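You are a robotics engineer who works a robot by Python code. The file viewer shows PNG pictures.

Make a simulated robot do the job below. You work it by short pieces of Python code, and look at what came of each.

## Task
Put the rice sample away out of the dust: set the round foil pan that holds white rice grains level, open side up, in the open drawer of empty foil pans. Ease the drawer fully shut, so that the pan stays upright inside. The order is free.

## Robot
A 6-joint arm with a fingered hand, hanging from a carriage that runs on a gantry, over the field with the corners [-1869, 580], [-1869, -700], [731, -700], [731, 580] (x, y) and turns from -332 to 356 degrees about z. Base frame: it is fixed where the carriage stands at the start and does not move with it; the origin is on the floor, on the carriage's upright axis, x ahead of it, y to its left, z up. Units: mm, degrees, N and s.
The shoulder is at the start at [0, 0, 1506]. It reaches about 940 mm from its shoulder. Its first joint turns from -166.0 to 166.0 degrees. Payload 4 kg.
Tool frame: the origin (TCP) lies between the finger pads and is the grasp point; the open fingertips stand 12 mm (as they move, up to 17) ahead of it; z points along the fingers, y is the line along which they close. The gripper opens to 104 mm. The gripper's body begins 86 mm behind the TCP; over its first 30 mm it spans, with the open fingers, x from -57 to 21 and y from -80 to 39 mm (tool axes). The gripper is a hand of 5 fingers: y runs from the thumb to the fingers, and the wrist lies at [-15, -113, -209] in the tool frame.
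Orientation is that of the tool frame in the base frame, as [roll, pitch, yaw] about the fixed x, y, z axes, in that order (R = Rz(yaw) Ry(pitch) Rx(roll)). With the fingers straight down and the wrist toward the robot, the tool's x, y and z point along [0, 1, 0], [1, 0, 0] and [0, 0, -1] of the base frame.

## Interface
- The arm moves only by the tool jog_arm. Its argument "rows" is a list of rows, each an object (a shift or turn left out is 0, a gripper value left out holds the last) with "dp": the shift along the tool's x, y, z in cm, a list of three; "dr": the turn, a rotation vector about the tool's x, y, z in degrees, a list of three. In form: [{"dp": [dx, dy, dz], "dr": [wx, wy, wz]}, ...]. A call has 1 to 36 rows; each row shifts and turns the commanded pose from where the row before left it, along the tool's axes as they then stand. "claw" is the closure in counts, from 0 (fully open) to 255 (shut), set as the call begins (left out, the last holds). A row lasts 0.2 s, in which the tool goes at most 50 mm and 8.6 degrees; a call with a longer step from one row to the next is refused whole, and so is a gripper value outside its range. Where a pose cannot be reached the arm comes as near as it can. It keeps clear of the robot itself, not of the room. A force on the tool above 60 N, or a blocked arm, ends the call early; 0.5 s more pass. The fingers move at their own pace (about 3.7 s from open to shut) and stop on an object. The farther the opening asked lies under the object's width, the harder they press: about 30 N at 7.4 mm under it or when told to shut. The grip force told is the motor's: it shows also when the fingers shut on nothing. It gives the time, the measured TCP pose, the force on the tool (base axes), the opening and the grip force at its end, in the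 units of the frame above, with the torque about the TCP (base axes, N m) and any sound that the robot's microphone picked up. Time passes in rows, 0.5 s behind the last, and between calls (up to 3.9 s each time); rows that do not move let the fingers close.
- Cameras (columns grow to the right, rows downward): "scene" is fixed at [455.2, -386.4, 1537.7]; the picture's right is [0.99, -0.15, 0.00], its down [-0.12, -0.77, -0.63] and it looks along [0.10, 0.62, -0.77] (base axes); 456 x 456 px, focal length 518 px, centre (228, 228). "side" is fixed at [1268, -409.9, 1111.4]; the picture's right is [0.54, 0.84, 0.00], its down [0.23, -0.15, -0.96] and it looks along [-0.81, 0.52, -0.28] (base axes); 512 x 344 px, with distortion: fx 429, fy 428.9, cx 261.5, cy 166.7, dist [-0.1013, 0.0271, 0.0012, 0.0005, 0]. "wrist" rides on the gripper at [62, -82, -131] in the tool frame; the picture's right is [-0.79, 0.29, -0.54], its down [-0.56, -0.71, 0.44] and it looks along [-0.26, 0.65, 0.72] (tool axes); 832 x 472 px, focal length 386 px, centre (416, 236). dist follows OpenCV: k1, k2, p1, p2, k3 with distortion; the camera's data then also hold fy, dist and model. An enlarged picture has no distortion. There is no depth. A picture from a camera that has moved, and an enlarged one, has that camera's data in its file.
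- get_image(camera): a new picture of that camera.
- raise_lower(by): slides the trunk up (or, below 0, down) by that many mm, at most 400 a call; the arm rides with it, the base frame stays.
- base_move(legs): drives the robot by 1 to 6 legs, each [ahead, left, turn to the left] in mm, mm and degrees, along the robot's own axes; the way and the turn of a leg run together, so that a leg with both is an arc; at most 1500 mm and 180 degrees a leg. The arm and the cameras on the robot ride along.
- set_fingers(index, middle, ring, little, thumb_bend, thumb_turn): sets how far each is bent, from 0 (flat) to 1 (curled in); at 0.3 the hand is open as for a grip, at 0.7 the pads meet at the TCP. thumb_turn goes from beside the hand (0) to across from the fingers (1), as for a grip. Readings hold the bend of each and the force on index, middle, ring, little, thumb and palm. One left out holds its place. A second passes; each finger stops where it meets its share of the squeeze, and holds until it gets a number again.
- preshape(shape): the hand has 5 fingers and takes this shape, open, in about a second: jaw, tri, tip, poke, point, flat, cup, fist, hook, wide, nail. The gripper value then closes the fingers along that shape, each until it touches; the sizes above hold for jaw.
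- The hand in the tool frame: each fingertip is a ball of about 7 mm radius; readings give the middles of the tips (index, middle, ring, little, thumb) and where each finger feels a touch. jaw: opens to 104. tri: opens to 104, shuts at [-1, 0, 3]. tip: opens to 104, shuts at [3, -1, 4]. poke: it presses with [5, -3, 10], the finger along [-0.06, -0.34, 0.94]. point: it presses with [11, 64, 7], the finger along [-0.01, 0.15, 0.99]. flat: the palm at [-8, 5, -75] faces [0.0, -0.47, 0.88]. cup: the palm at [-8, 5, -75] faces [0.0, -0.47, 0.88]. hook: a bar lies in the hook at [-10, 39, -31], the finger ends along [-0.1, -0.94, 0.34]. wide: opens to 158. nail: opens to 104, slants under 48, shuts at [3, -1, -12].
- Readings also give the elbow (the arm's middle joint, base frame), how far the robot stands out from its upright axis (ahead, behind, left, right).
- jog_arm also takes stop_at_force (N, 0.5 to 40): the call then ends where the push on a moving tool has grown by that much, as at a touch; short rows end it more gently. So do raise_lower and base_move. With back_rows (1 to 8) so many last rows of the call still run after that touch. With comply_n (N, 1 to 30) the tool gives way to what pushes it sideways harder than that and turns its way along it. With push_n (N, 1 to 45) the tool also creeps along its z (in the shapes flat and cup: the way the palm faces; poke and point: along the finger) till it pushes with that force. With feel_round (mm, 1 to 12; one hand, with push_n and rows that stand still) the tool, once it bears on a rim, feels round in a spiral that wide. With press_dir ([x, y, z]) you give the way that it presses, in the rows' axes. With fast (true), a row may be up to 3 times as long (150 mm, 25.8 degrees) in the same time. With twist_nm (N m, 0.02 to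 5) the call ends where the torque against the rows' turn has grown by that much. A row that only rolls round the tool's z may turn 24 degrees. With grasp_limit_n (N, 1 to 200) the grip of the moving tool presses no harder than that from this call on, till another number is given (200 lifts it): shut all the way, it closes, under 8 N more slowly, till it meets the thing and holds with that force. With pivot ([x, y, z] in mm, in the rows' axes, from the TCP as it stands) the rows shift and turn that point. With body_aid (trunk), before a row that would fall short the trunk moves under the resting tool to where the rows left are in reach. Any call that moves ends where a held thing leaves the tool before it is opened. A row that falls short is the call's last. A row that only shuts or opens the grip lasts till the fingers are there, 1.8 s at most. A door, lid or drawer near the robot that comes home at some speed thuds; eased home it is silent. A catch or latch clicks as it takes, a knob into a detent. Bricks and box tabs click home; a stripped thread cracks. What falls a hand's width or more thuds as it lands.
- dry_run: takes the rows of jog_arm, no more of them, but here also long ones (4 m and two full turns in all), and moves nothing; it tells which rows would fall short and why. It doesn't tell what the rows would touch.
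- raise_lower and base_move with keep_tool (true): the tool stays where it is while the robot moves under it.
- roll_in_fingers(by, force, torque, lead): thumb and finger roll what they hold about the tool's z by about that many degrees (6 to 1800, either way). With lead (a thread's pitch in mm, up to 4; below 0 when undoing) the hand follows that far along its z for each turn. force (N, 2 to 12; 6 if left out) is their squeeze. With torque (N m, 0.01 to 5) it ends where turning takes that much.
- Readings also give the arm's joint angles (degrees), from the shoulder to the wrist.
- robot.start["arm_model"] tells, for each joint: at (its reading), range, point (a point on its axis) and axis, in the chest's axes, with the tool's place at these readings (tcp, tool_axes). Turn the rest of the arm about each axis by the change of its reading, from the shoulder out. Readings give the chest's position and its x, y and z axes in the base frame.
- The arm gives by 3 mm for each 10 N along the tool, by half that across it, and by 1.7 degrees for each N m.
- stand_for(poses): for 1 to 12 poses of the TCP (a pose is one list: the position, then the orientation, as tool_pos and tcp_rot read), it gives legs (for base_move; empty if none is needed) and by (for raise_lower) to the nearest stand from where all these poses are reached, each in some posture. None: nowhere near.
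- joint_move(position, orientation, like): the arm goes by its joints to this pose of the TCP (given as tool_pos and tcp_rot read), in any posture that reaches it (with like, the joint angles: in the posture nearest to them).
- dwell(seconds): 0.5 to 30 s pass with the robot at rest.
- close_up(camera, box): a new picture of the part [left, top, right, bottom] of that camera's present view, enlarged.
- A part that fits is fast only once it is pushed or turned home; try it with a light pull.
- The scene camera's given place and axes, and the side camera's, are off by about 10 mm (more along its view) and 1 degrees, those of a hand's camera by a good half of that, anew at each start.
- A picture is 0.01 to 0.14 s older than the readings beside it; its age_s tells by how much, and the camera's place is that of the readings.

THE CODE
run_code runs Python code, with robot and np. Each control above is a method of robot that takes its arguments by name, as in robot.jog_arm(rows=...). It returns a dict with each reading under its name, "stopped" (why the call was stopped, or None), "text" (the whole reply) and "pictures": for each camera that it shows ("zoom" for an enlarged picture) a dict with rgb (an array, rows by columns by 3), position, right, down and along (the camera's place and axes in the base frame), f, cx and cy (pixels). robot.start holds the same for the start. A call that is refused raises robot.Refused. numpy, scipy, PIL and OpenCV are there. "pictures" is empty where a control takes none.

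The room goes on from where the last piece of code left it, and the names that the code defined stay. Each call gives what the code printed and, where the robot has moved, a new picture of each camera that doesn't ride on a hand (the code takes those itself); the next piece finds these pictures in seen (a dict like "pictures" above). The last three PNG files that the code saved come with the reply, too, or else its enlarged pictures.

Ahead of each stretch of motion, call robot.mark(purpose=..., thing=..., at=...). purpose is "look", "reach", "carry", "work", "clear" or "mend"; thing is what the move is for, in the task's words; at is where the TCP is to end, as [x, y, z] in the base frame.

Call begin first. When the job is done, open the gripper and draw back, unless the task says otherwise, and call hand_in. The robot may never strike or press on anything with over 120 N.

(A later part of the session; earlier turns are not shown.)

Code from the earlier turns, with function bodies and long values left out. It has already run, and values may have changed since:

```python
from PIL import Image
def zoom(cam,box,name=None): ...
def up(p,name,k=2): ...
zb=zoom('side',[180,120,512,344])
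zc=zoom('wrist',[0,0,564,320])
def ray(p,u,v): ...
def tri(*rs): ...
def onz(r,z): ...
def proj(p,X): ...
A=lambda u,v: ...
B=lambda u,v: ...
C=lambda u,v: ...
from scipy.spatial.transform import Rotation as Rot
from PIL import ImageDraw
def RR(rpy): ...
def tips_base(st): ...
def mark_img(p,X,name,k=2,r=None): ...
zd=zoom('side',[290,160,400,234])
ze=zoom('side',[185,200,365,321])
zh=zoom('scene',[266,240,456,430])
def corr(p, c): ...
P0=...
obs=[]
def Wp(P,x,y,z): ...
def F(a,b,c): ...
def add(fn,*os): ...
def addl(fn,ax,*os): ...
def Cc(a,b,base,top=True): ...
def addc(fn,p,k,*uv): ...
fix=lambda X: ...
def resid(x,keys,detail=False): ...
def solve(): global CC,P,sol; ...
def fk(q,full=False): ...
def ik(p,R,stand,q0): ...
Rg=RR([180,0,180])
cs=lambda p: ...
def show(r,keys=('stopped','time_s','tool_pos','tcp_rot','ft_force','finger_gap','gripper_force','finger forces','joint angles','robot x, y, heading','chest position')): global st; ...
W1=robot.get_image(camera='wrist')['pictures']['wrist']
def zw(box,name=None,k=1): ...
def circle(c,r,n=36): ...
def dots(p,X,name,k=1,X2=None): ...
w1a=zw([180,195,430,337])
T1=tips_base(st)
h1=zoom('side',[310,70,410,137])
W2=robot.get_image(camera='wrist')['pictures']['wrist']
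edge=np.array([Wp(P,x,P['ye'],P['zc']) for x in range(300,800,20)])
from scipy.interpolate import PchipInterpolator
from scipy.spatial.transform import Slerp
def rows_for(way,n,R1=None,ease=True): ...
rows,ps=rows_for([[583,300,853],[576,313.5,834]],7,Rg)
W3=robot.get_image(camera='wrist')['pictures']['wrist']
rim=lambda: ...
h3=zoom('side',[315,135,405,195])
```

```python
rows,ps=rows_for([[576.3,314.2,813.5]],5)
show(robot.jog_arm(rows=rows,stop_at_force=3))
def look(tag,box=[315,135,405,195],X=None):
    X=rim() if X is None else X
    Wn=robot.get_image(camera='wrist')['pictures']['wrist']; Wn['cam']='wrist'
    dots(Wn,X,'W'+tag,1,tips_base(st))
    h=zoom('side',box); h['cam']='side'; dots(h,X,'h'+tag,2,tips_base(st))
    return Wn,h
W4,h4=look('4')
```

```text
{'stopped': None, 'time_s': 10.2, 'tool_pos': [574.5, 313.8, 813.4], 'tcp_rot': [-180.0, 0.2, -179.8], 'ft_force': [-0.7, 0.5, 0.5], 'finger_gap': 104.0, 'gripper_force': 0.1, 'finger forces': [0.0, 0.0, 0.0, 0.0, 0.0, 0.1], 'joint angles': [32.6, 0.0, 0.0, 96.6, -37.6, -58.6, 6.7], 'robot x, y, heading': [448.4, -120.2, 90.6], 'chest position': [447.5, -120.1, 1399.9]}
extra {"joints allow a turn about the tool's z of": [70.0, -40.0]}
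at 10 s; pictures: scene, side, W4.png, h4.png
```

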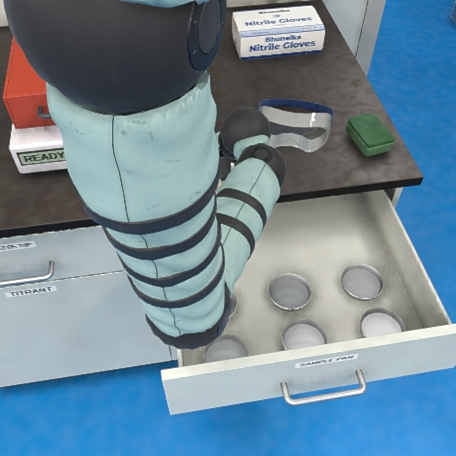

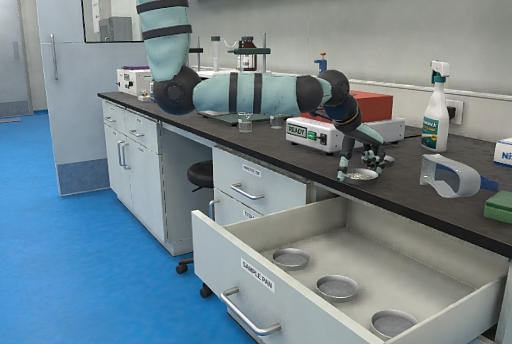

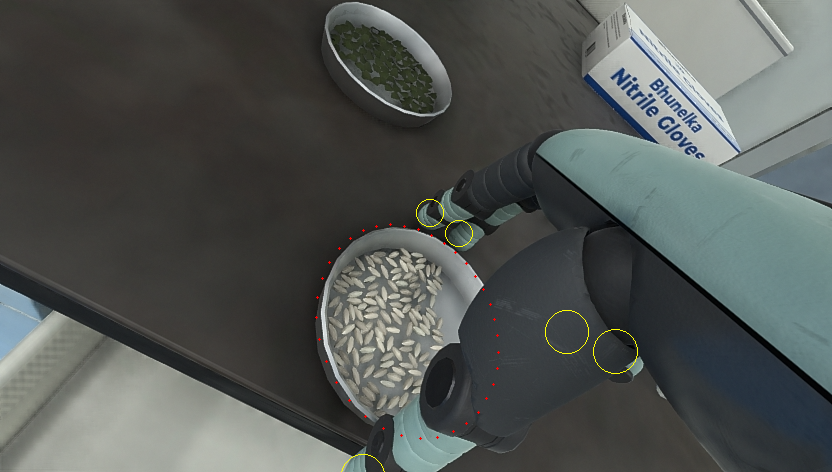

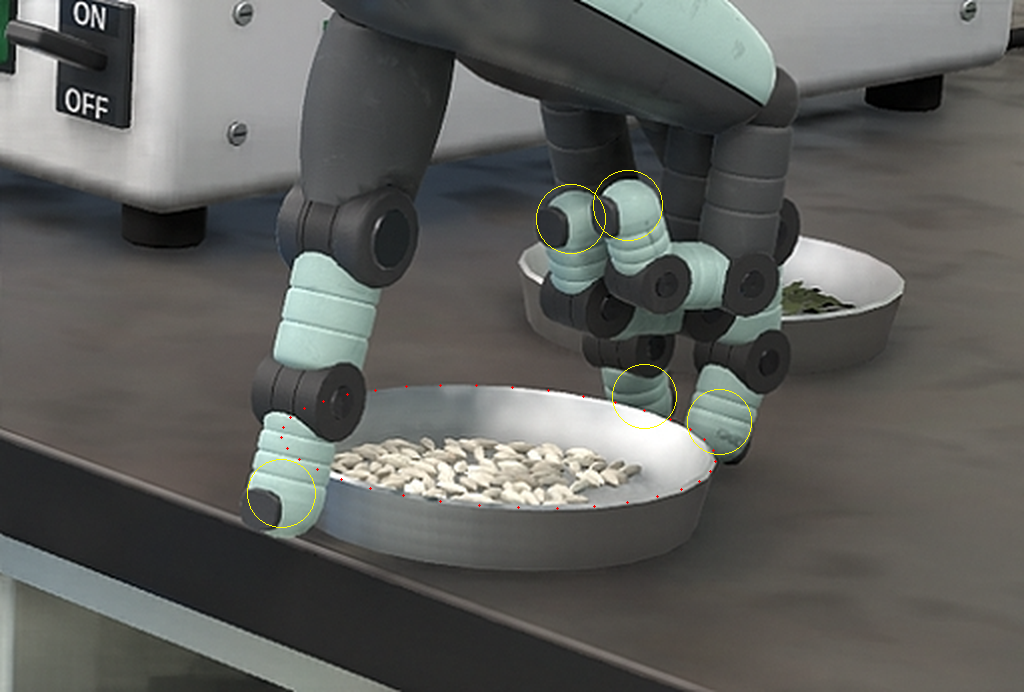

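```python
show(robot.jog_arm(rows=[dict(dp=[0,0,0])],claw=255,grasp_limit_n=4)); print(st['fingertips'],st['bend'])
W5,h5=look('5')
```

```text
{'stopped': None, 'time_s': 11.9, 'tool_pos': [574.6, 313.8, 813.4], 'tcp_rot': [-180.0, 0.2, -179.8], 'ft_force': [-0.5, 0.1, 0.6], 'finger_gap': 78.4, 'gripper_force': 4.1, 'finger forces': [1.9, 2.0, 0.0, 0.0, 4.0, 0.1], 'joint angles': [32.6, 0.0, 0.0, 96.7, -37.6, -58.6, 6.7], 'robot x, y, heading': [448.4, -120.2, 90.6], 'chest position': [447.5, -120.1, 1399.9]}
extra {'mean force': [-0.03, 0.12, 0.05], 'touch': [[6.9, 40.8, 1.9], [-9.0, 40.7, 2.5], None, None, [-0.8, -41.5, 0.4]], "joints allow a turn about the tool's z of": [70.0, -40.0]}
[[10.2, 45.8, 4.0], [-10.2, 45.7, 3.5], [-25.9, -7.0, -60.3], [-41.9, -9.6, -64.9], [-0.2, -46.6, 2.6]] [0.4, 0.4, 0.98, 0.98, 0.39, 0.99]
at 12 s; pictures: scene, side, W5.png, h5.png
```

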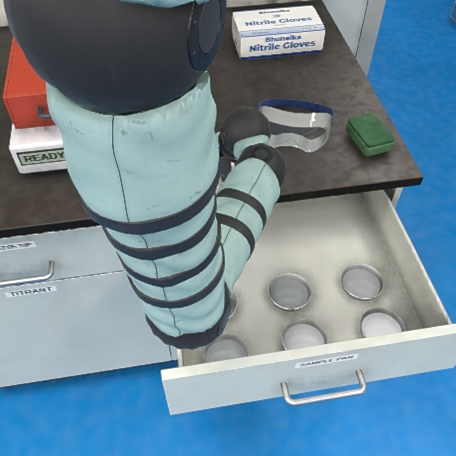

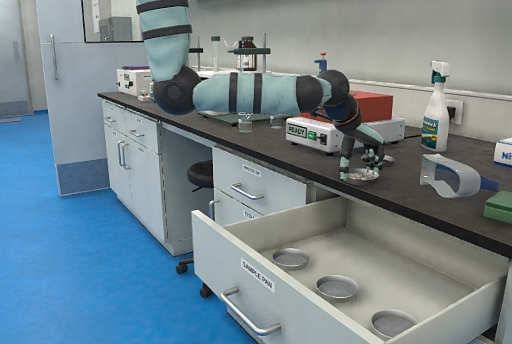

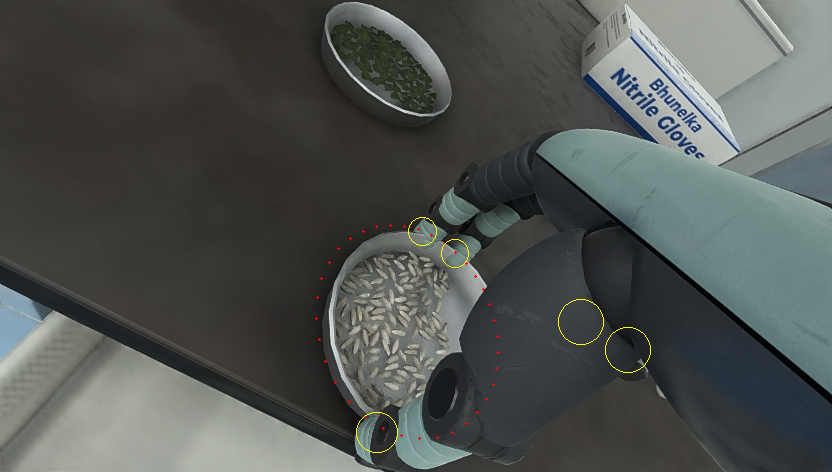

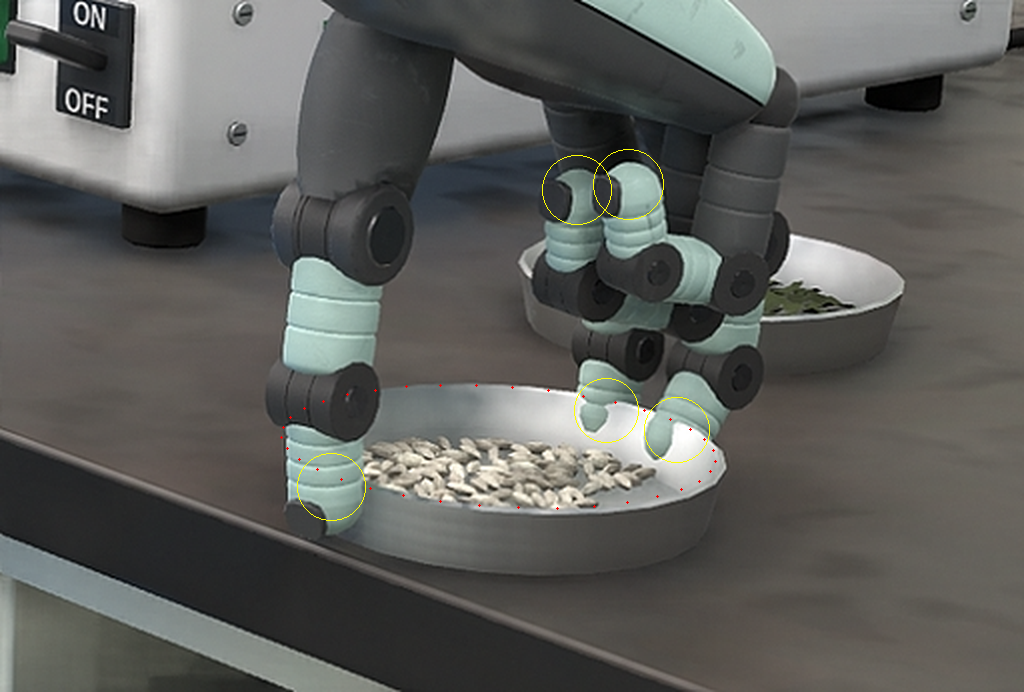

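```python
robot.mark(purpose='carry',thing='round foil pan that holds white rice grains',at=[608,240,620])
p=np.array(st['tool_pos'])
rows,ps=rows_for([p+[0,0,6],p+[0,-3,18]],5)
show(robot.jog_arm(rows=[dict(dp=[0,0,0])]*2+rows,grasp_limit_n=2.5)); print(st['fingertips'],st['bend'])
rim_t=lambda off=(0,0,1):np.array(st['tool_pos'])+circle(off,45)@RR(st['tcp_rot']).T
W6,h6=look('6',X=rim_t())
```

```text
{'stopped': None, 'time_s': 13.8, 'tool_pos': [575.9, 311.0, 831.7], 'tcp_rot': [-180.0, 0.2, -179.8], 'ft_force': [0.5, -0.1, 0.4], 'finger_gap': 77.9, 'gripper_force': 2.5, 'finger forces': [1.3, 1.6, 0.1, 0.0, 2.7, 0.0], 'joint angles': [33.8, 0.3, 0.0, 99.8, -42.8, -61.1, 11.4], 'robot x, y, heading': [448.4, -120.2, 90.6], 'chest position': [447.5, -120.1, 1399.9]}
extra {'touch': [[6.9, 40.9, 0.8], [-9.2, 40.8, 2.4], None, None, [-1.2, -42.5, 0.3]], "joints allow a turn about the tool's z of": [10.0, -30.0]}
[[10.2, 45.8, 4.0], [-10.2, 45.7, 3.5], [-26.0, -5.5, -59.5], [-41.7, -9.3, -65.8], [1.0, -48.0, 3.3]] [0.4, 0.4, 0.98, 0.99, 0.41, 0.98]
at 14 s; pictures: scene, side, W6.png, h6.png
```

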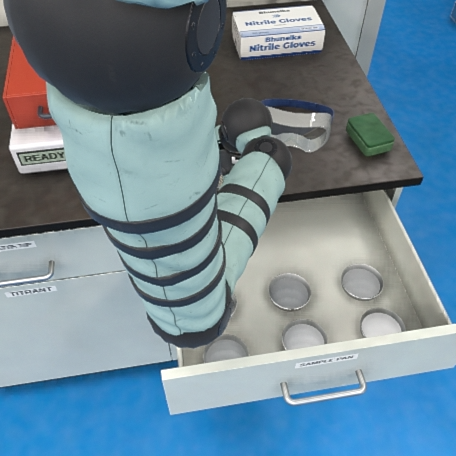

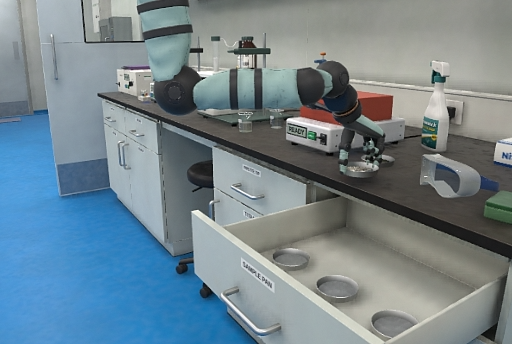

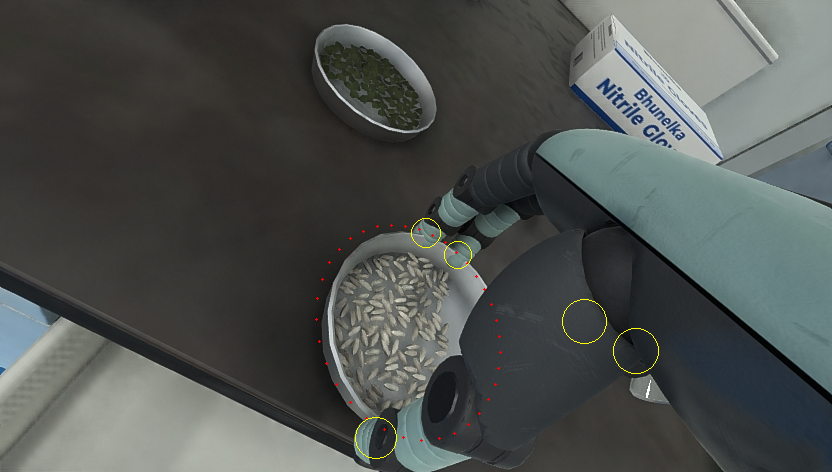

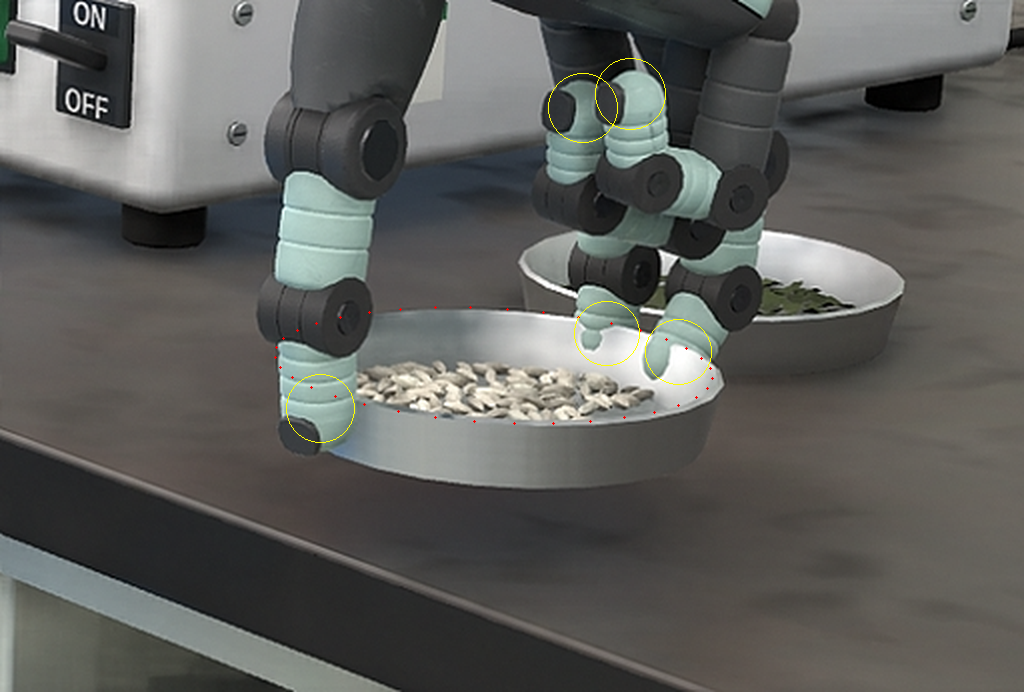

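```python
rows,ps=rows_for([[590,245,831],[598,200,827],[604,175,790],[605,175,715],[605,200,670],[605,232,646],[605,240,632]],22,Rg); print(ps)
d=robot.dry_run(rows=rows)['text']; print(d)
if 'every row is in reach' in d:
    show(robot.jog_arm(rows=rows)); print(st['fingertips'])
    W7,h7=look('7',box=[290,215,400,289],X=rim_t((-3,0,1)))
```

```text
[[575.9 311.  831.7]
 [576.4 309.  831.7]
 [577.7 303.2 831.7]
 [579.8 294.1 831.6]
 [582.4 282.  831.6]
 [585.6 267.2 831.4]
 [589.  250.1 831.1]
 [592.6 230.3 830.4]
 [596.3 208.9 828.5]
 [599.8 191.7 822.2]
 [603.2 177.3 800.9]
 [604.3 175.  778.7]
 [604.7 175.  755.1]
 [604.9 175.  731.5]
 [605.  175.4 710.2]
 [605.  183.7 690.8]
 [605.  196.1 674.5]
 [605.  208.4 662.9]
 [605.  221.8 654.6]
 [605.  231.3 646.8]
 [605.  236.4 639.3]
 [605.  239.1 633.9]
 [605.  240.  632. ]]
every row is in reach
fingertips at the last pose, as now bent (base frame): [[593.0, 286.0, 628.0], [613.0, 286.0, 628.0], [629.0, 234.0, 692.0], [645.0, 231.0, 698.0], [602.0, 192.0, 629.0]]
{'stopped': None, 'time_s': 18.7, 'tool_pos': [602.6, 239.5, 631.6], 'tcp_rot': [-179.9, -0.2, 179.7], 'ft_force': [0.5, -0.3, -0.4], 'finger_gap': 77.6, 'gripper_force': 2.3, 'finger forces': [1.1, 1.8, 0.0, 0.0, 2.7, 0.1], 'joint angles': [42.4, 0.1, 0.0, 61.3, -27.2, -29.2, -21.0], 'robot x, y, heading': [448.4, -120.2, 90.6], 'chest position': [447.4, -120.1, 1399.9]}
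extra {'touch': [[7.5, 42.1, -1.0], [-8.9, 41.3, 3.6], None, None, [-0.9, -42.5, -0.4]], "joints allow a turn about the tool's z of": [110.0, -40.0]}
[[10.2, 45.8, 4.0], [-10.4, 47.9, 3.9], [-26.0, -5.5, -59.5], [-41.7, -9.3, -65.8], [0.7, -47.4, 2.9]]
at 19 s; pictures: scene, side, W7.png, h7.png
```

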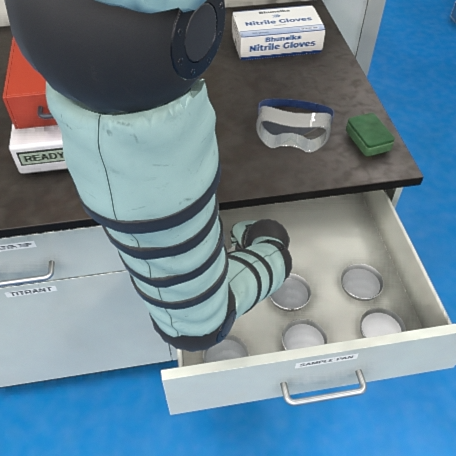

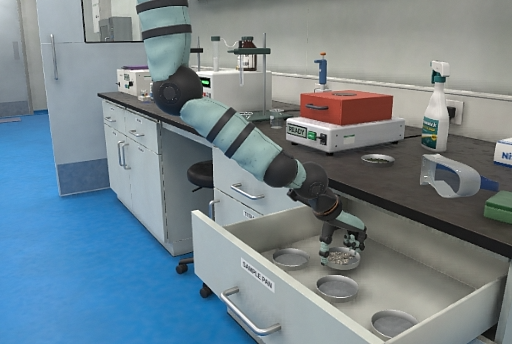

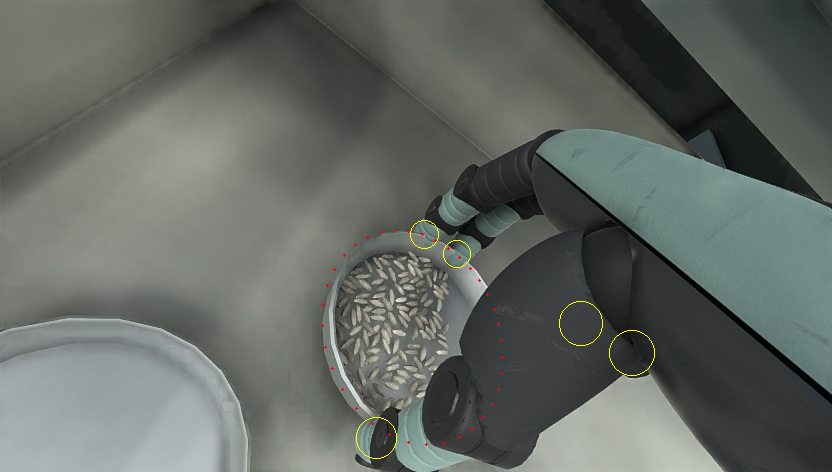

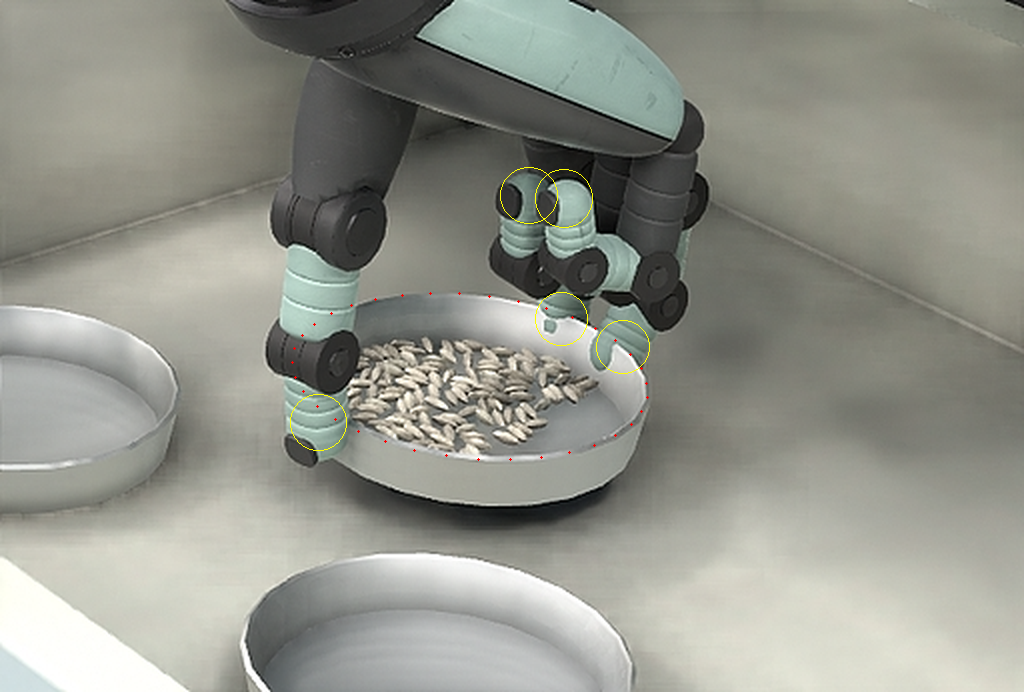

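```python
p=np.array(st['tool_pos'])
rows,ps=rows_for([p+[0,0,-12]],6)
show(robot.jog_arm(rows=rows+[dict(dp=[0,0,0])]*2,stop_at_force=2)); print(st['fingertips'])
W8,h8=look('8',box=[290,215,400,289],X=np.vstack([rim_t((-3,0,1)),circle([P['blx'],P['bly'],P['zfl']+P['ph']],P['pr']),circle([P['bmx'],P['bmy'],P['zfl']+P['ph']],P['pr'])]))
```

```text
{'stopped': None, 'time_s': 20.7, 'tool_pos': [602.1, 240.5, 619.1], 'tcp_rot': [180.0, -0.1, 179.7], 'ft_force': [0.2, 0.7, 0.6], 'finger_gap': 77.6, 'gripper_force': 1.9, 'finger forces': [1.1, 1.7, 0.1, 0.1, 2.7, 0.0], 'joint angles': [42.1, 1.5, 0.0, 57.1, -26.3, -26.6, -22.3], 'robot x, y, heading': [448.4, -120.2, 90.6], 'chest position': [447.4, -120.1, 1399.9]}
extra {'mean force': [0.45, 0.39, -0.09], 'touch': [[6.8, 41.7, -0.8], [-8.3, 41.8, 2.7], None, None, [-1.1, -42.2, 0.0]], "joints allow a turn about the tool's z of": [100.0, -40.0]}
[[10.2, 45.8, 4.0], [-10.4, 47.9, 3.9], [-26.0, -5.5, -59.5], [-41.7, -9.3, -65.8], [0.7, -47.4, 2.9]]
at 21 s; pictures: scene, side, W8.png, h8.png
```

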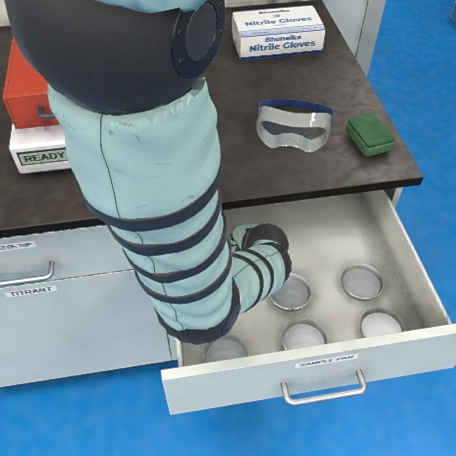

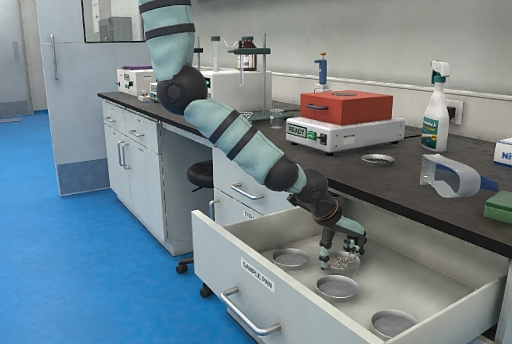

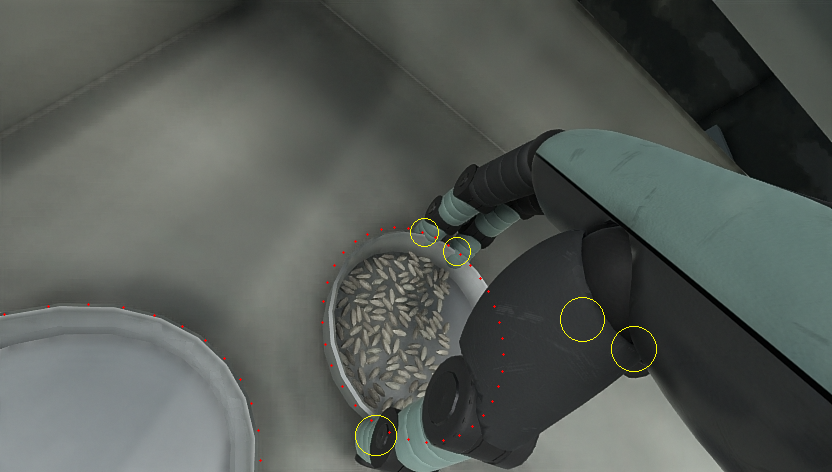

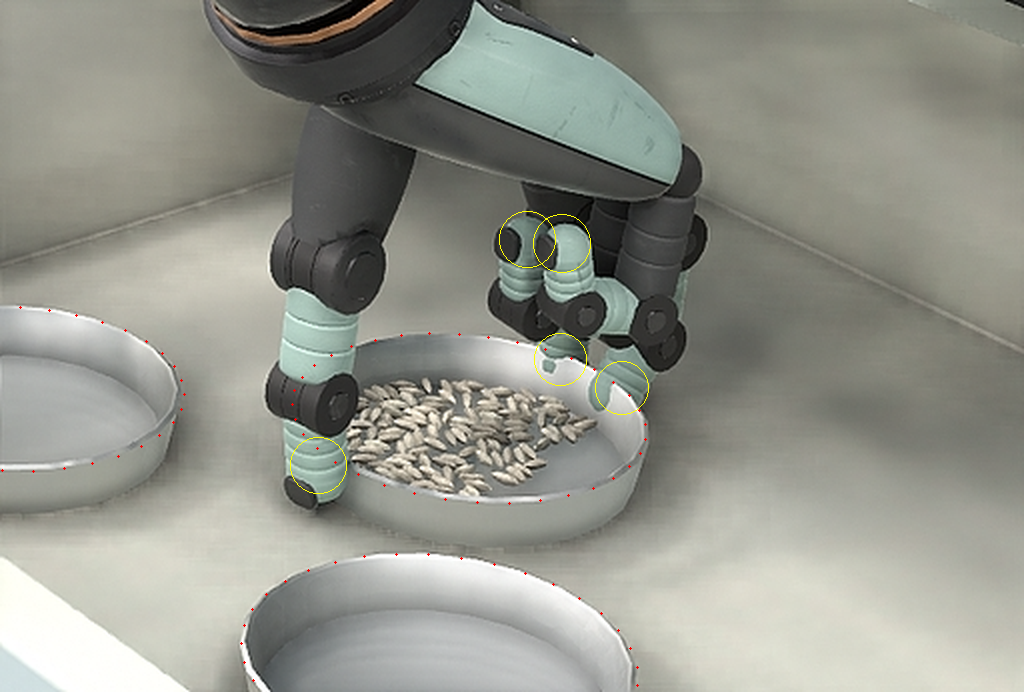

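```python
robot.mark(purpose='clear',thing='round foil pan that holds white rice grains',at=[605,150,785])
show(robot.jog_arm(rows=[dict(dp=[0,0,0])],claw=0)); print(st['fingertips'])
if st['finger_gap']>100 and max(st['finger forces'])<0.6:
    p=np.array(st['tool_pos'])
    rows,ps=rows_for([p+[0,0,14],p+[0,-3,28],[604,200,680],[605,170,720],[605,150,785]],11,Rg); print(ps)
    d=robot.dry_run(rows=rows)['text']; print(d)
    if 'every row is in reach' in d:
        show(robot.jog_arm(rows=rows,grasp_limit_n=200))
W9,h9=look('9',box=[290,215,400,289],X=circle([605,240,P['zfl']+P['ph']],45))
print('shut neighbour front',onz(ray(cs(zd),150/2,231/2),P['zt']),onz(ray(cs(zd),191/2,221/2),P['zt']))
# handle bar
for uv in [(200,767),(400,738)]: print('bar',onz(ray(cs(zh),uv[0]/2,uv[1]/2),648))
print('bar',onz(ray(cs(zc),476,238),648),onz(ray(cs(zb),185/2,585/2),648))
print('handle posts',tri(ray(cs(zh),84/2,689/2),ray(cs(ze),301/2,505/2),ray(cs(zc),411,259)),tri(ray(cs(zh),443/2,628/2),ray(cs(zc),476,182),ray(cs(zb),150,311)))
```

```text
{'stopped': None, 'time_s': 22.4, 'tool_pos': [602.1, 240.5, 619.1], 'tcp_rot': [-179.9, -0.2, 179.7], 'ft_force': [-0.5, -0.2, 0.2], 'finger_gap': 101.6, 'gripper_force': 0.1, 'finger forces': [0.0, 0.1, 0.1, 0.0, 0.0, 0.1], 'joint angles': [42.1, 1.5, 0.0, 57.1, -26.3, -26.6, -22.3], 'robot x, y, heading': [448.4, -120.2, 90.6], 'chest position': [447.5, -120.1, 1399.9]}
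extra {'mean force': [-0.03, 0.13, -0.1], "joints allow a turn about the tool's z of": [100.0, -40.0]}
[[10.5, 57.9, 3.4], [-10.0, 59.2, 4.4], [-25.6, -7.5, -55.8], [-42.0, -9.9, -62.5], [0.5, -58.7, 2.1]]
[[602.1 240.5 619.1]
 [602.1 240.5 623.7]
 [602.1 240.3 636.2]
 [602.2 234.2 652.8]
 [603.2 215.9 667.6]
 [604.2 195.6 684.8]
 [604.8 178.3 705.8]
 [605.  166.4 727.9]
 [605.  158.2 749.2]
 [605.  153.  767.5]
 [605.  150.6 780.2]
 [605.  150.  785. ]]
every row is in reach
fingertips at the last pose, as now bent (base frame): [[595.0, 207.0, 783.0], [616.0, 208.0, 782.0], [633.0, 142.0, 841.0], [649.0, 139.0, 848.0], [607.0, 90.0, 783.0]]
{'stopped': None, 'time_s': 24.9, 'tool_pos': [605.4, 148.6, 785.3], 'tcp_rot': [179.9, 0.0, -179.7], 'ft_force': [0.3, 0.3, -0.7], 'finger_gap': 101.6, 'gripper_force': 0.1, 'finger forces': [0.1, 0.0, 0.1, 0.1, 0.0, 0.1], 'joint angles': [67.2, -14.0, 0.0, 105.0, -67.8, -53.3, 1.6], 'robot x, y, heading': [448.4, -120.2, 90.6], 'chest position': [447.4, -120.1, 1399.9]}
extra {"joints allow a turn about the tool's z of": [30.0, -10.0]}
shut neighbour front [409.9 288.9 743.5] [409.3 304.9 743.5]
bar [656.8 -86.9 648. ]
bar [732.5 -88.6 648. ]
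bar [692.5 -88.5 648. ] [696.3 -87.8 648. ]
handle posts (array([621.6, -51.3, 648.1]), [0.3, 0.9, 1.2]) (array([762.3, -51.4, 648.3]), [1.1, 1.4, 0.7])
at 25 s; pictures: scene, side, W9.png, h9.png
```

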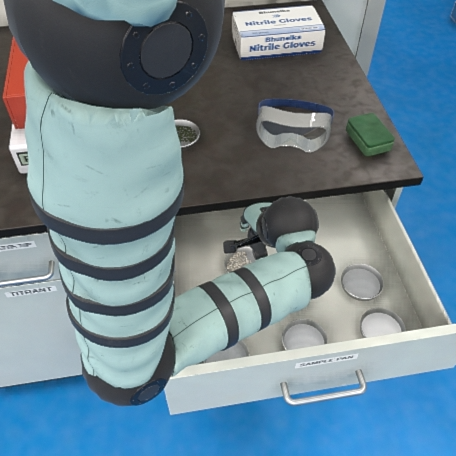

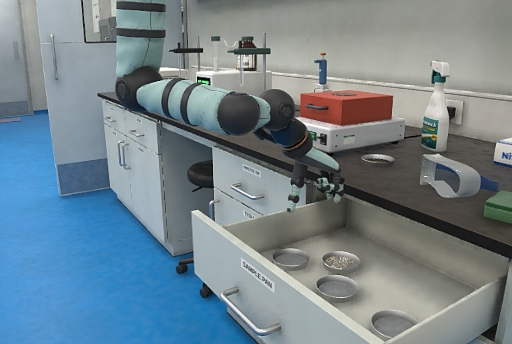

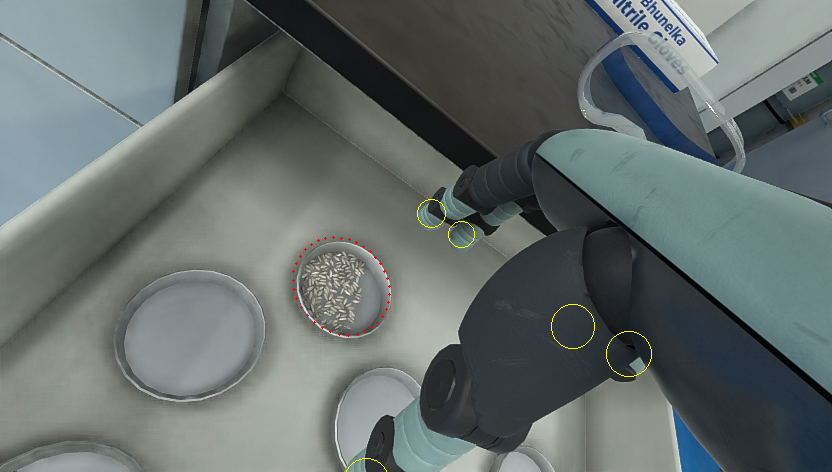

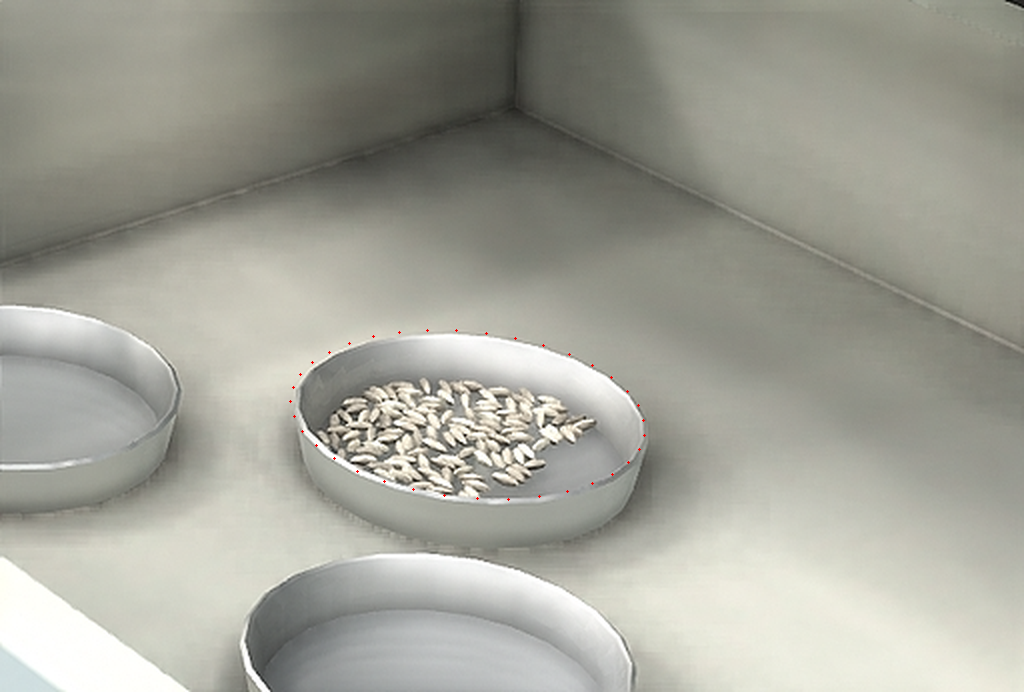

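```python
for stand in [(663,-460,1270,90.6),(663,-460,1290,90.6),(663,-460,1250,90.6)]:
    print(stand); q=np.array(st['joint angles'])
    z0=785+stand[2]-1400
    for p in [[820,-191,z0],[760,-188,(z0+625)/2],[705,-180,625],[705,-100,625],[705,0,625],[705,100,625],[705,175,625],[705,190,625]]:
        q,e=ik(p,Rg,stand,q); pts=fk(q,True)[2]@RR([0,0,stand[3]]).T+stand[:3]; print('   ',p,q,round(e,1),'elbow',pts[3],'j5',pts[4])
```

```text
(663, -460, 1270, 90.6)
    [820, -191, 655] [ 66.6 -14.3   0.  105.4 -67.3 -53.4   1.7] 0.0 elbow [ 611.5 -482.9  896.5] j5 [ 836.8 -382.5  863.7]
    [760, -188, 640.0] [ 53.5 -22.5   0.  108.3 -48.8 -50.4  -5.2] 0.0 elbow [ 576.1 -525.7  908.3] j5 [ 769.5 -379.3  853. ]
    [705, -180, 625] [ 30.4 -26.6   0.  108.3 -25.4 -45.6  -5.9] 0.0 elbow [ 595.8 -577.   917.2] j5 [ 714.2 -370.7  844.5]
    [705, -100, 625] [ 18.6 -15.6   0.  100.9 -16.3 -48.5  -2.2] 0.0 elbow [ 643.  -521.5  897.9] j5 [ 717.8 -291.3  840.4]
    [705, 0, 625] [ 12.3  -0.9   0.   87.  -10.8 -49.2  -1.2] 0.0 elbow [ 669.3 -429.1  893.6] j5 [ 718.7 -191.4  839.5]
    [705, 100, 625] [  9.1  15.3   0.   66.6  -7.2 -44.9  -1.7] 0.0 elbow [ 683.  -326.3  917.3] j5 [718.3 -90.8 845.3]
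    [705, 175, 625] [  7.6  31.4   0.   40.9  -5.2 -35.4  -2.6] 0.0 elbow [ 690.7 -234.   968.6] j5 [717.9 -12.8 858. ]
    [705, 190, 625] [  7.4  36.3   0.   31.9  -4.7 -31.3  -2.9] 0.0 elbow [ 692.7 -208.9  989.4] j5 [717.9   4.  863.2]
(663, -460, 1290, 90.6)
    [820, -191, 675] [ 66.6 -14.3   0.  105.4 -67.3 -53.4   1.7] 0.0 elbow [ 611.5 -482.9  916.5] j5 [ 836.8 -382.5  883.7]
    [760, -188, 650.0] [ 52.8 -22.4   0.  106.3 -46.5 -49.1  -7.3] 0.0 elbow [ 577.3 -526.4  928.2] j5 [ 767.5 -379.   865. ]
    [705, -180, 625] [ 29.6 -25.9   0.  104.2 -23.3 -42.5  -7.7] 0.0 elbow [ 599.8 -573.8  935.4] j5 [ 713.  -369.9  848.8]
    [705, -100, 625] [ 18.2 -14.9   0.   96.7 -14.9 -45.2  -3.5] 0.0 elbow [ 644.7 -517.7  917.2] j5 [ 716.6 -290.7  845. ]
    [705, 0, 625] [ 12.1  -0.3   0.   82.7  -9.9 -45.6  -2.2] 0.0 elbow [ 670.1 -424.9  914. ] j5 [ 717.9 -190.9  844.4]
    [705, 100, 625] [  9.   16.4   0.   61.3  -6.7 -40.8  -2.4] 0.0 elbow [ 683.8 -319.5  940. ] j5 [717.9 -89.7 850.9]
    [705, 175, 625] [  7.5  34.9   0.   30.5  -4.7 -28.5  -3.3] 0.0 elbow [ 692.7 -215.9 1003.3] j5 [717.8  -9.5 866.7]
    [705, 190, 625] [  7.2  44.1   0.   12.3  -4.2 -19.4  -3.9] 2.4 elbow [ 696.3 -173.5 1046.1] j5 [717.7   9.3 878.7]
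(663, -460, 1250, 90.6)
    [820, -191, 635] [ 66.6 -14.3   0.  105.4 -67.3 -53.4   1.7] 0.0 elbow [ 611.5 -482.9  876.5] j5 [ 836.8 -382.5  843.7]
    [760, -188, 630.0] [ 54.1 -22.5   0.  110.2 -51.2 -51.6  -2.9] 0.0 elbow [ 575.4 -524.7  888.3] j5 [ 771.9 -379.5  841.2]
    [705, -180, 625] [ 31.5 -27.2   0.  112.3 -27.9 -48.7  -3.8] 0.0 elbow [ 591.9 -578.8  898.6] j5 [ 716.1 -371.2  840.2]
    [705, -100, 625] [ 19.1 -16.    0.  104.8 -18.  -51.9  -0.6] 0.0 elbow [ 641.5 -524.   878.4] j5 [ 719.3 -291.5  835.8]
    [705, 0, 625] [ 12.6  -1.4   0.   91.1 -11.9 -52.7  -0.1] 0.0 elbow [ 668.9 -432.   873.4] j5 [ 719.9 -191.6  834.7]
    [705, 100, 625] [  9.2  14.5   0.   71.3  -7.9 -48.8  -1. ] 0.0 elbow [ 682.5 -331.1  895.5] j5 [719.  -91.3 840. ]
    [705, 175, 625] [  7.7  29.3   0.   48.3  -5.6 -40.7  -2. ] 0.0 elbow [ 689.6 -245.1  940.5] j5 [718.2 -14.7 851. ]
    [705, 190, 625] [  7.4  33.2   0.   41.5  -5.2 -37.8  -2.3] 0.0 elbow [ 691.1 -224.4  956.1] j5 [718.1   1.2 854.9]
at 25 s; pictures: none, as the robot has not moved
```

```python
robot.mark(purpose='reach',thing='drawer of empty foil pans',at=[700,-176,626])
show(robot.base_move(legs=[[-342,-211,0]]))
if st['stopped'] is None and st['tool_pos'][1]<-178:
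    show(robot.raise_lower(by=-135))
    if st['stopped'] is None:
        rows,ps=rows_for([[730,-188,630],[700,-178,626]],7,Rg); print(ps)
        d=robot.dry_run(rows=rows)['text']; print(d)
        if 'every row is in reach' in d: show(robot.jog_arm(rows=rows))
bar=lambda dy=0:np.array([[x,-88+dy,648] for x in range(630,760,10)])
W10,h10=look('10',box=[130,223,310,344],X=bar())
```

```text
{'stopped': None, 'time_s': 27.6, 'tool_pos': [822.6, -188.5, 785.2], 'tcp_rot': [180.0, -0.1, -179.5], 'ft_force': [-0.8, -0.9, 1.1], 'finger_gap': 101.6, 'gripper_force': 0.1, 'finger forces': [0.0, 0.1, 0.0, 0.1, 0.1, 0.1], 'joint angles': [67.1, -13.8, 0.0, 104.9, -67.9, -53.3, 1.7], 'robot x, y, heading': [666.0, -458.7, 91.2], 'chest position': [665.4, -459.1, 1401.4]}
{'stopped': None, 'time_s': 29.7, 'tool_pos': [822.3, -189.1, 650.8], 'tcp_rot': [180.0, -0.1, -179.5], 'ft_force': [0.1, -0.6, 0.3], 'finger_gap': 101.6, 'gripper_force': 0.2, 'finger forces': [0.0, 0.1, 0.0, 0.0, 0.1, 0.0], 'joint angles': [67.1, -13.9, 0.0, 104.9, -67.8, -53.3, 1.6], 'robot x, y, heading': [666.3, -459.0, 91.2], 'chest position': [663.6, -458.8, 1266.6]}
[[ 822.3 -189.1  650.8]
 [ 815.3 -189.1  648.8]
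 [ 797.4 -189.   644. ]
 [ 773.2 -188.8  638.2]
 [ 747.2 -188.4  633. ]
 [ 723.5 -187.2  629. ]
 [ 706.5 -180.9  626.7]
 [ 700.  -178.   626. ]]
every row is in reach
fingertips at the last pose, as now bent (base frame): [[689.0, -119.0, 622.0], [710.0, -118.0, 621.0], [726.0, -184.0, 680.0], [742.0, -187.0, 687.0], [700.0, -237.0, 623.0]]
{'stopped': None, 'time_s': 31.7, 'tool_pos': [699.4, -177.9, 625.7], 'tcp_rot': [-179.9, -0.2, -180.0], 'ft_force': [0.4, 1.0, -0.5], 'finger_gap': 101.6, 'gripper_force': 0.0, 'finger forces': [0.1, 0.0, 0.0, 0.0, 0.0, 0.0], 'joint angles': [28.0, -27.0, 0.0, 109.4, -23.3, -46.2, -4.7], 'robot x, y, heading': [666.3, -459.1, 91.2], 'chest position': [663.7, -458.7, 1266.5]}
extra {"joints allow a turn about the tool's z of": [10.0, -40.0]}
at 32 s; pictures: scene, side, W10.png, h10.png
```

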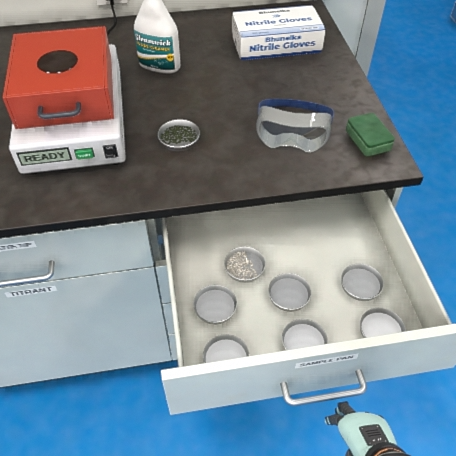

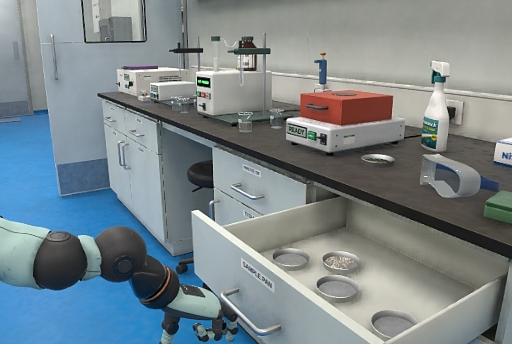

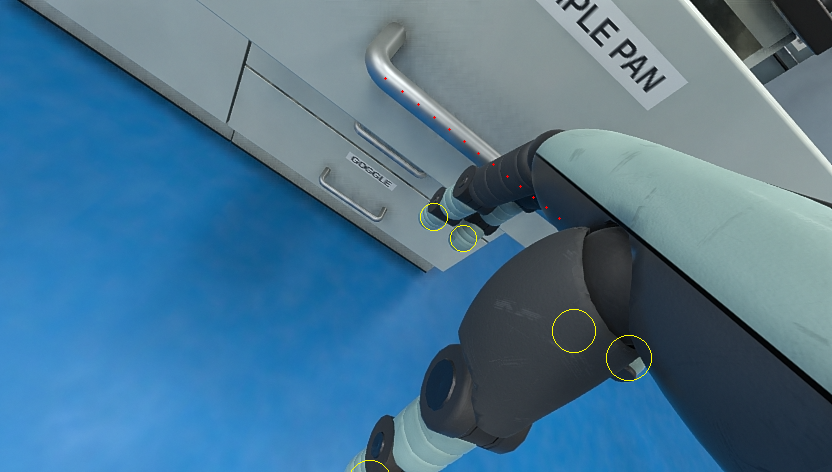

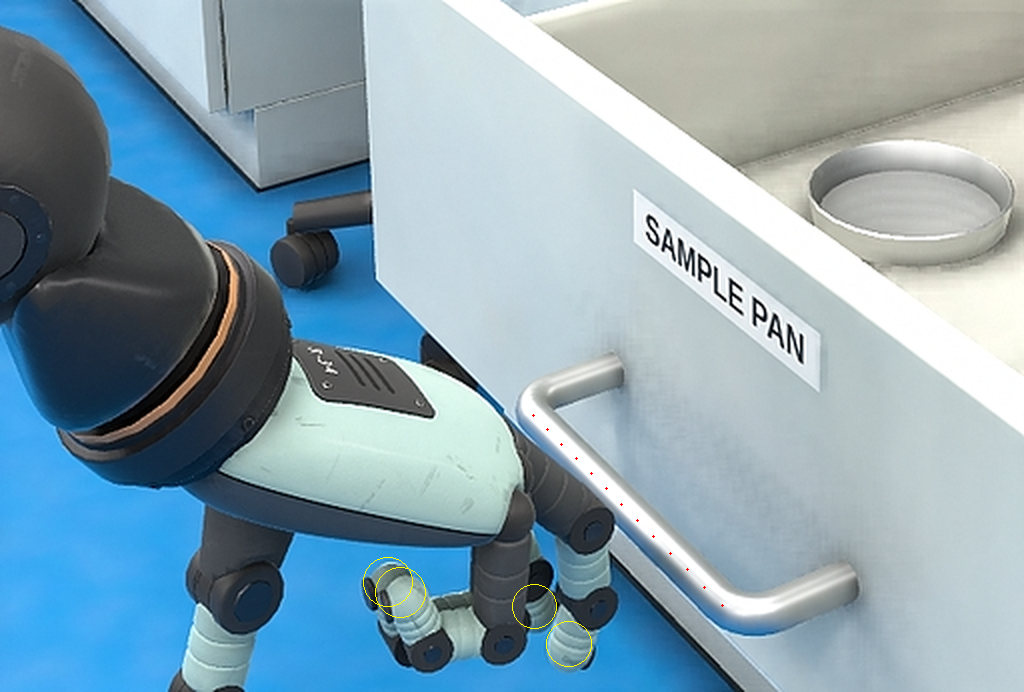

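```python
robot.mark(purpose='work',thing='drawer of empty foil pans',at=[700,173,626])
R0=RR(st['tcp_rot'])
steps=np.array([2,3,3,3,3,4,6,8,10,12]+[14]*16+[12,10,8,6,4,3,2],float); print(steps.sum(),len(steps))
rows=[dict(dp=(R0.T@np.array([0,d,0])/10).tolist()) for d in steps]
d=robot.dry_run(rows=rows)['text']; print(d)
if 'every row is in reach' in d: show(robot.jog_arm(rows=rows)); print(st['fingertips'])
W11,h11=look('11',box=[280,170,512,326],X=bar(st['tool_pos'][1]+74+94.5))
```

```text
323.0 33
every row is in reach
fingertips at the last pose, as now bent (base frame): [[689.0, 204.0, 623.0], [710.0, 205.0, 622.0], [726.0, 139.0, 681.0], [742.0, 136.0, 688.0], [700.0, 86.0, 624.0]]
{'stopped': None, 'time_s': 38.8, 'tool_pos': [701.4, 144.5, 626.3], 'tcp_rot': [-179.8, -0.2, -180.0], 'ft_force': [-0.3, -3.0, -1.0], 'finger_gap': 101.3, 'gripper_force': 0.2, 'finger forces': [0.0, 2.7, 0.0, 0.1, 0.1, 0.0], 'joint angles': [8.0, 23.4, 0.0, 55.2, -5.8, -41.9, -1.5], 'robot x, y, heading': [666.3, -459.0, 91.2], 'chest position': [663.7, -459.3, 1266.5]}
extra {'touch': [None, [-10.9, 72.5, -23.6], None, None, None], "joints allow a turn about the tool's z of": [50.0, -30.0]}
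[[10.5, 57.9, 3.4], [-9.1, 58.8, 2.0], [-25.9, -6.8, -54.9], [-41.7, -10.1, -62.7], [-0.6, -60.3, 2.3]]
at 39 s; pictures: scene, side, W11.png, h11.png
```

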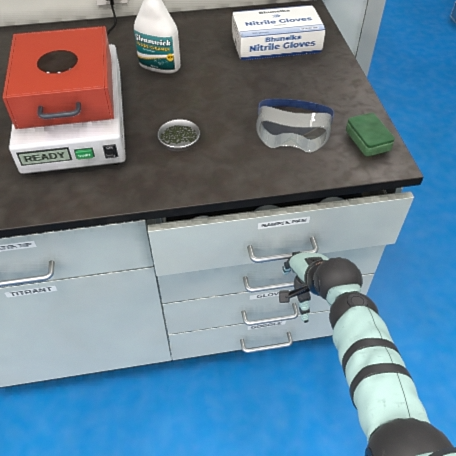

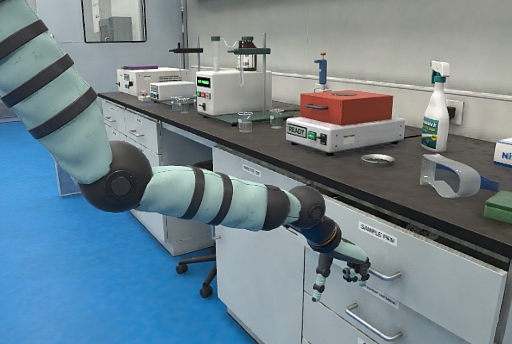

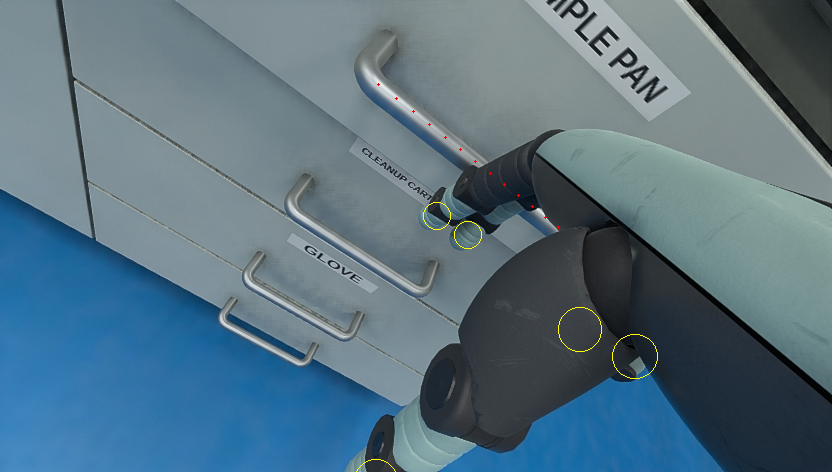

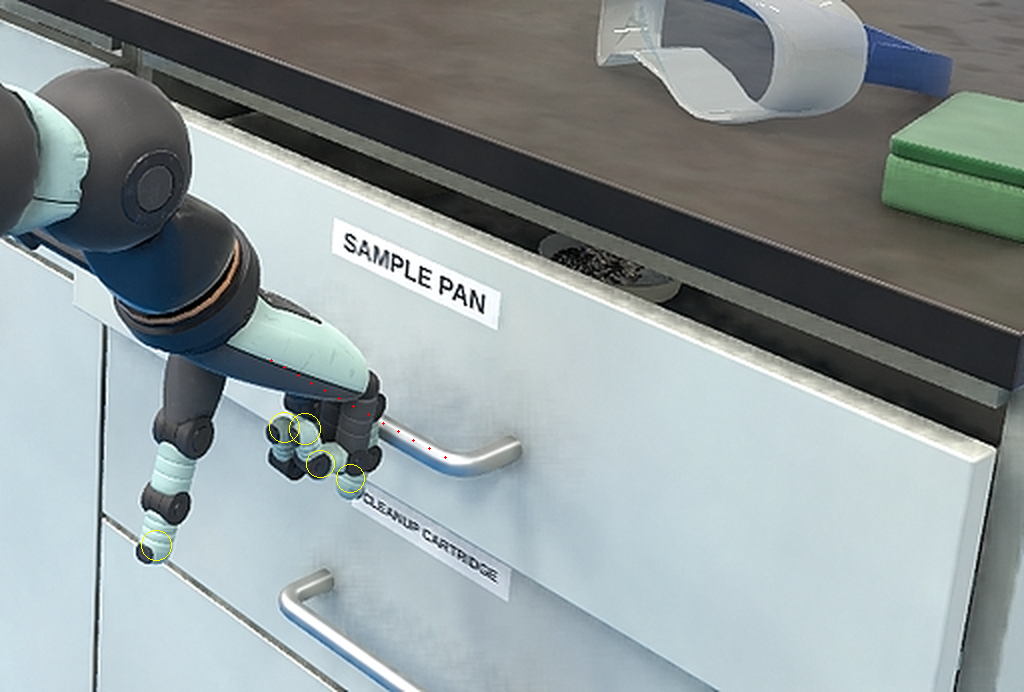

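```python
R0=RR(st['tcp_rot'])
steps=np.array([2,3,4,4,4,3]+[2]*9,float)
rows=[dict(dp=(R0.T@np.array([0,d,0])/10).tolist()) for d in steps]
d=robot.dry_run(rows=rows)['text']; print(d)
if 'every row is in reach' in d: show(robot.jog_arm(rows=rows,stop_at_force=7)); print(st['fingertips'])
W12,h12=look('12',box=[330,200,512,344],X=bar(339))
```

```text
every row is in reach
fingertips at the last pose, as now bent (base frame): [[689.0, 242.0, 623.0], [710.0, 243.0, 623.0], [726.0, 177.0, 681.0], [742.0, 174.0, 688.0], [700.0, 124.0, 624.0]]
{'stopped': "stopped in row 15: the force on the tool changed by as much as was asked; the commanded pose now lies on the row's line, as far along as the tool got", 'time_s': 42.3, 'tool_pos': [699.6, 176.7, 624.9], 'tcp_rot': [-180.0, -0.2, 179.9], 'ft_force': [0.2, -6.3, -0.8], 'finger_gap': 101.7, 'gripper_force': 0.0, 'finger forces': [0.0, 4.9, 0.1, 0.1, 0.0, 0.1], 'joint angles': [7.4, 31.0, 0.0, 42.4, -4.7, -36.3, -2.0], 'robot x, y, heading': [666.3, -459.0, 91.2], 'chest position': [664.2, -459.2, 1266.2]}
extra {'touch': [None, [-10.1, 71.5, -25.1], None, None, None], "joints allow a turn about the tool's z of": [40.0, -20.0], 'heard': 'click', 'stopped in row 15': "the force on the tool changed by as much as was asked; the commanded pose now lies on the row's line, as far along as the tool got"}
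[[10.5, 57.9, 3.4], [-9.6, 58.3, 5.0], [-25.9, -6.8, -54.9], [-41.7, -10.1, -62.7], [-0.6, -60.3, 2.3]]
at 42 s; pictures: scene, side, W12.png, h12.png
```

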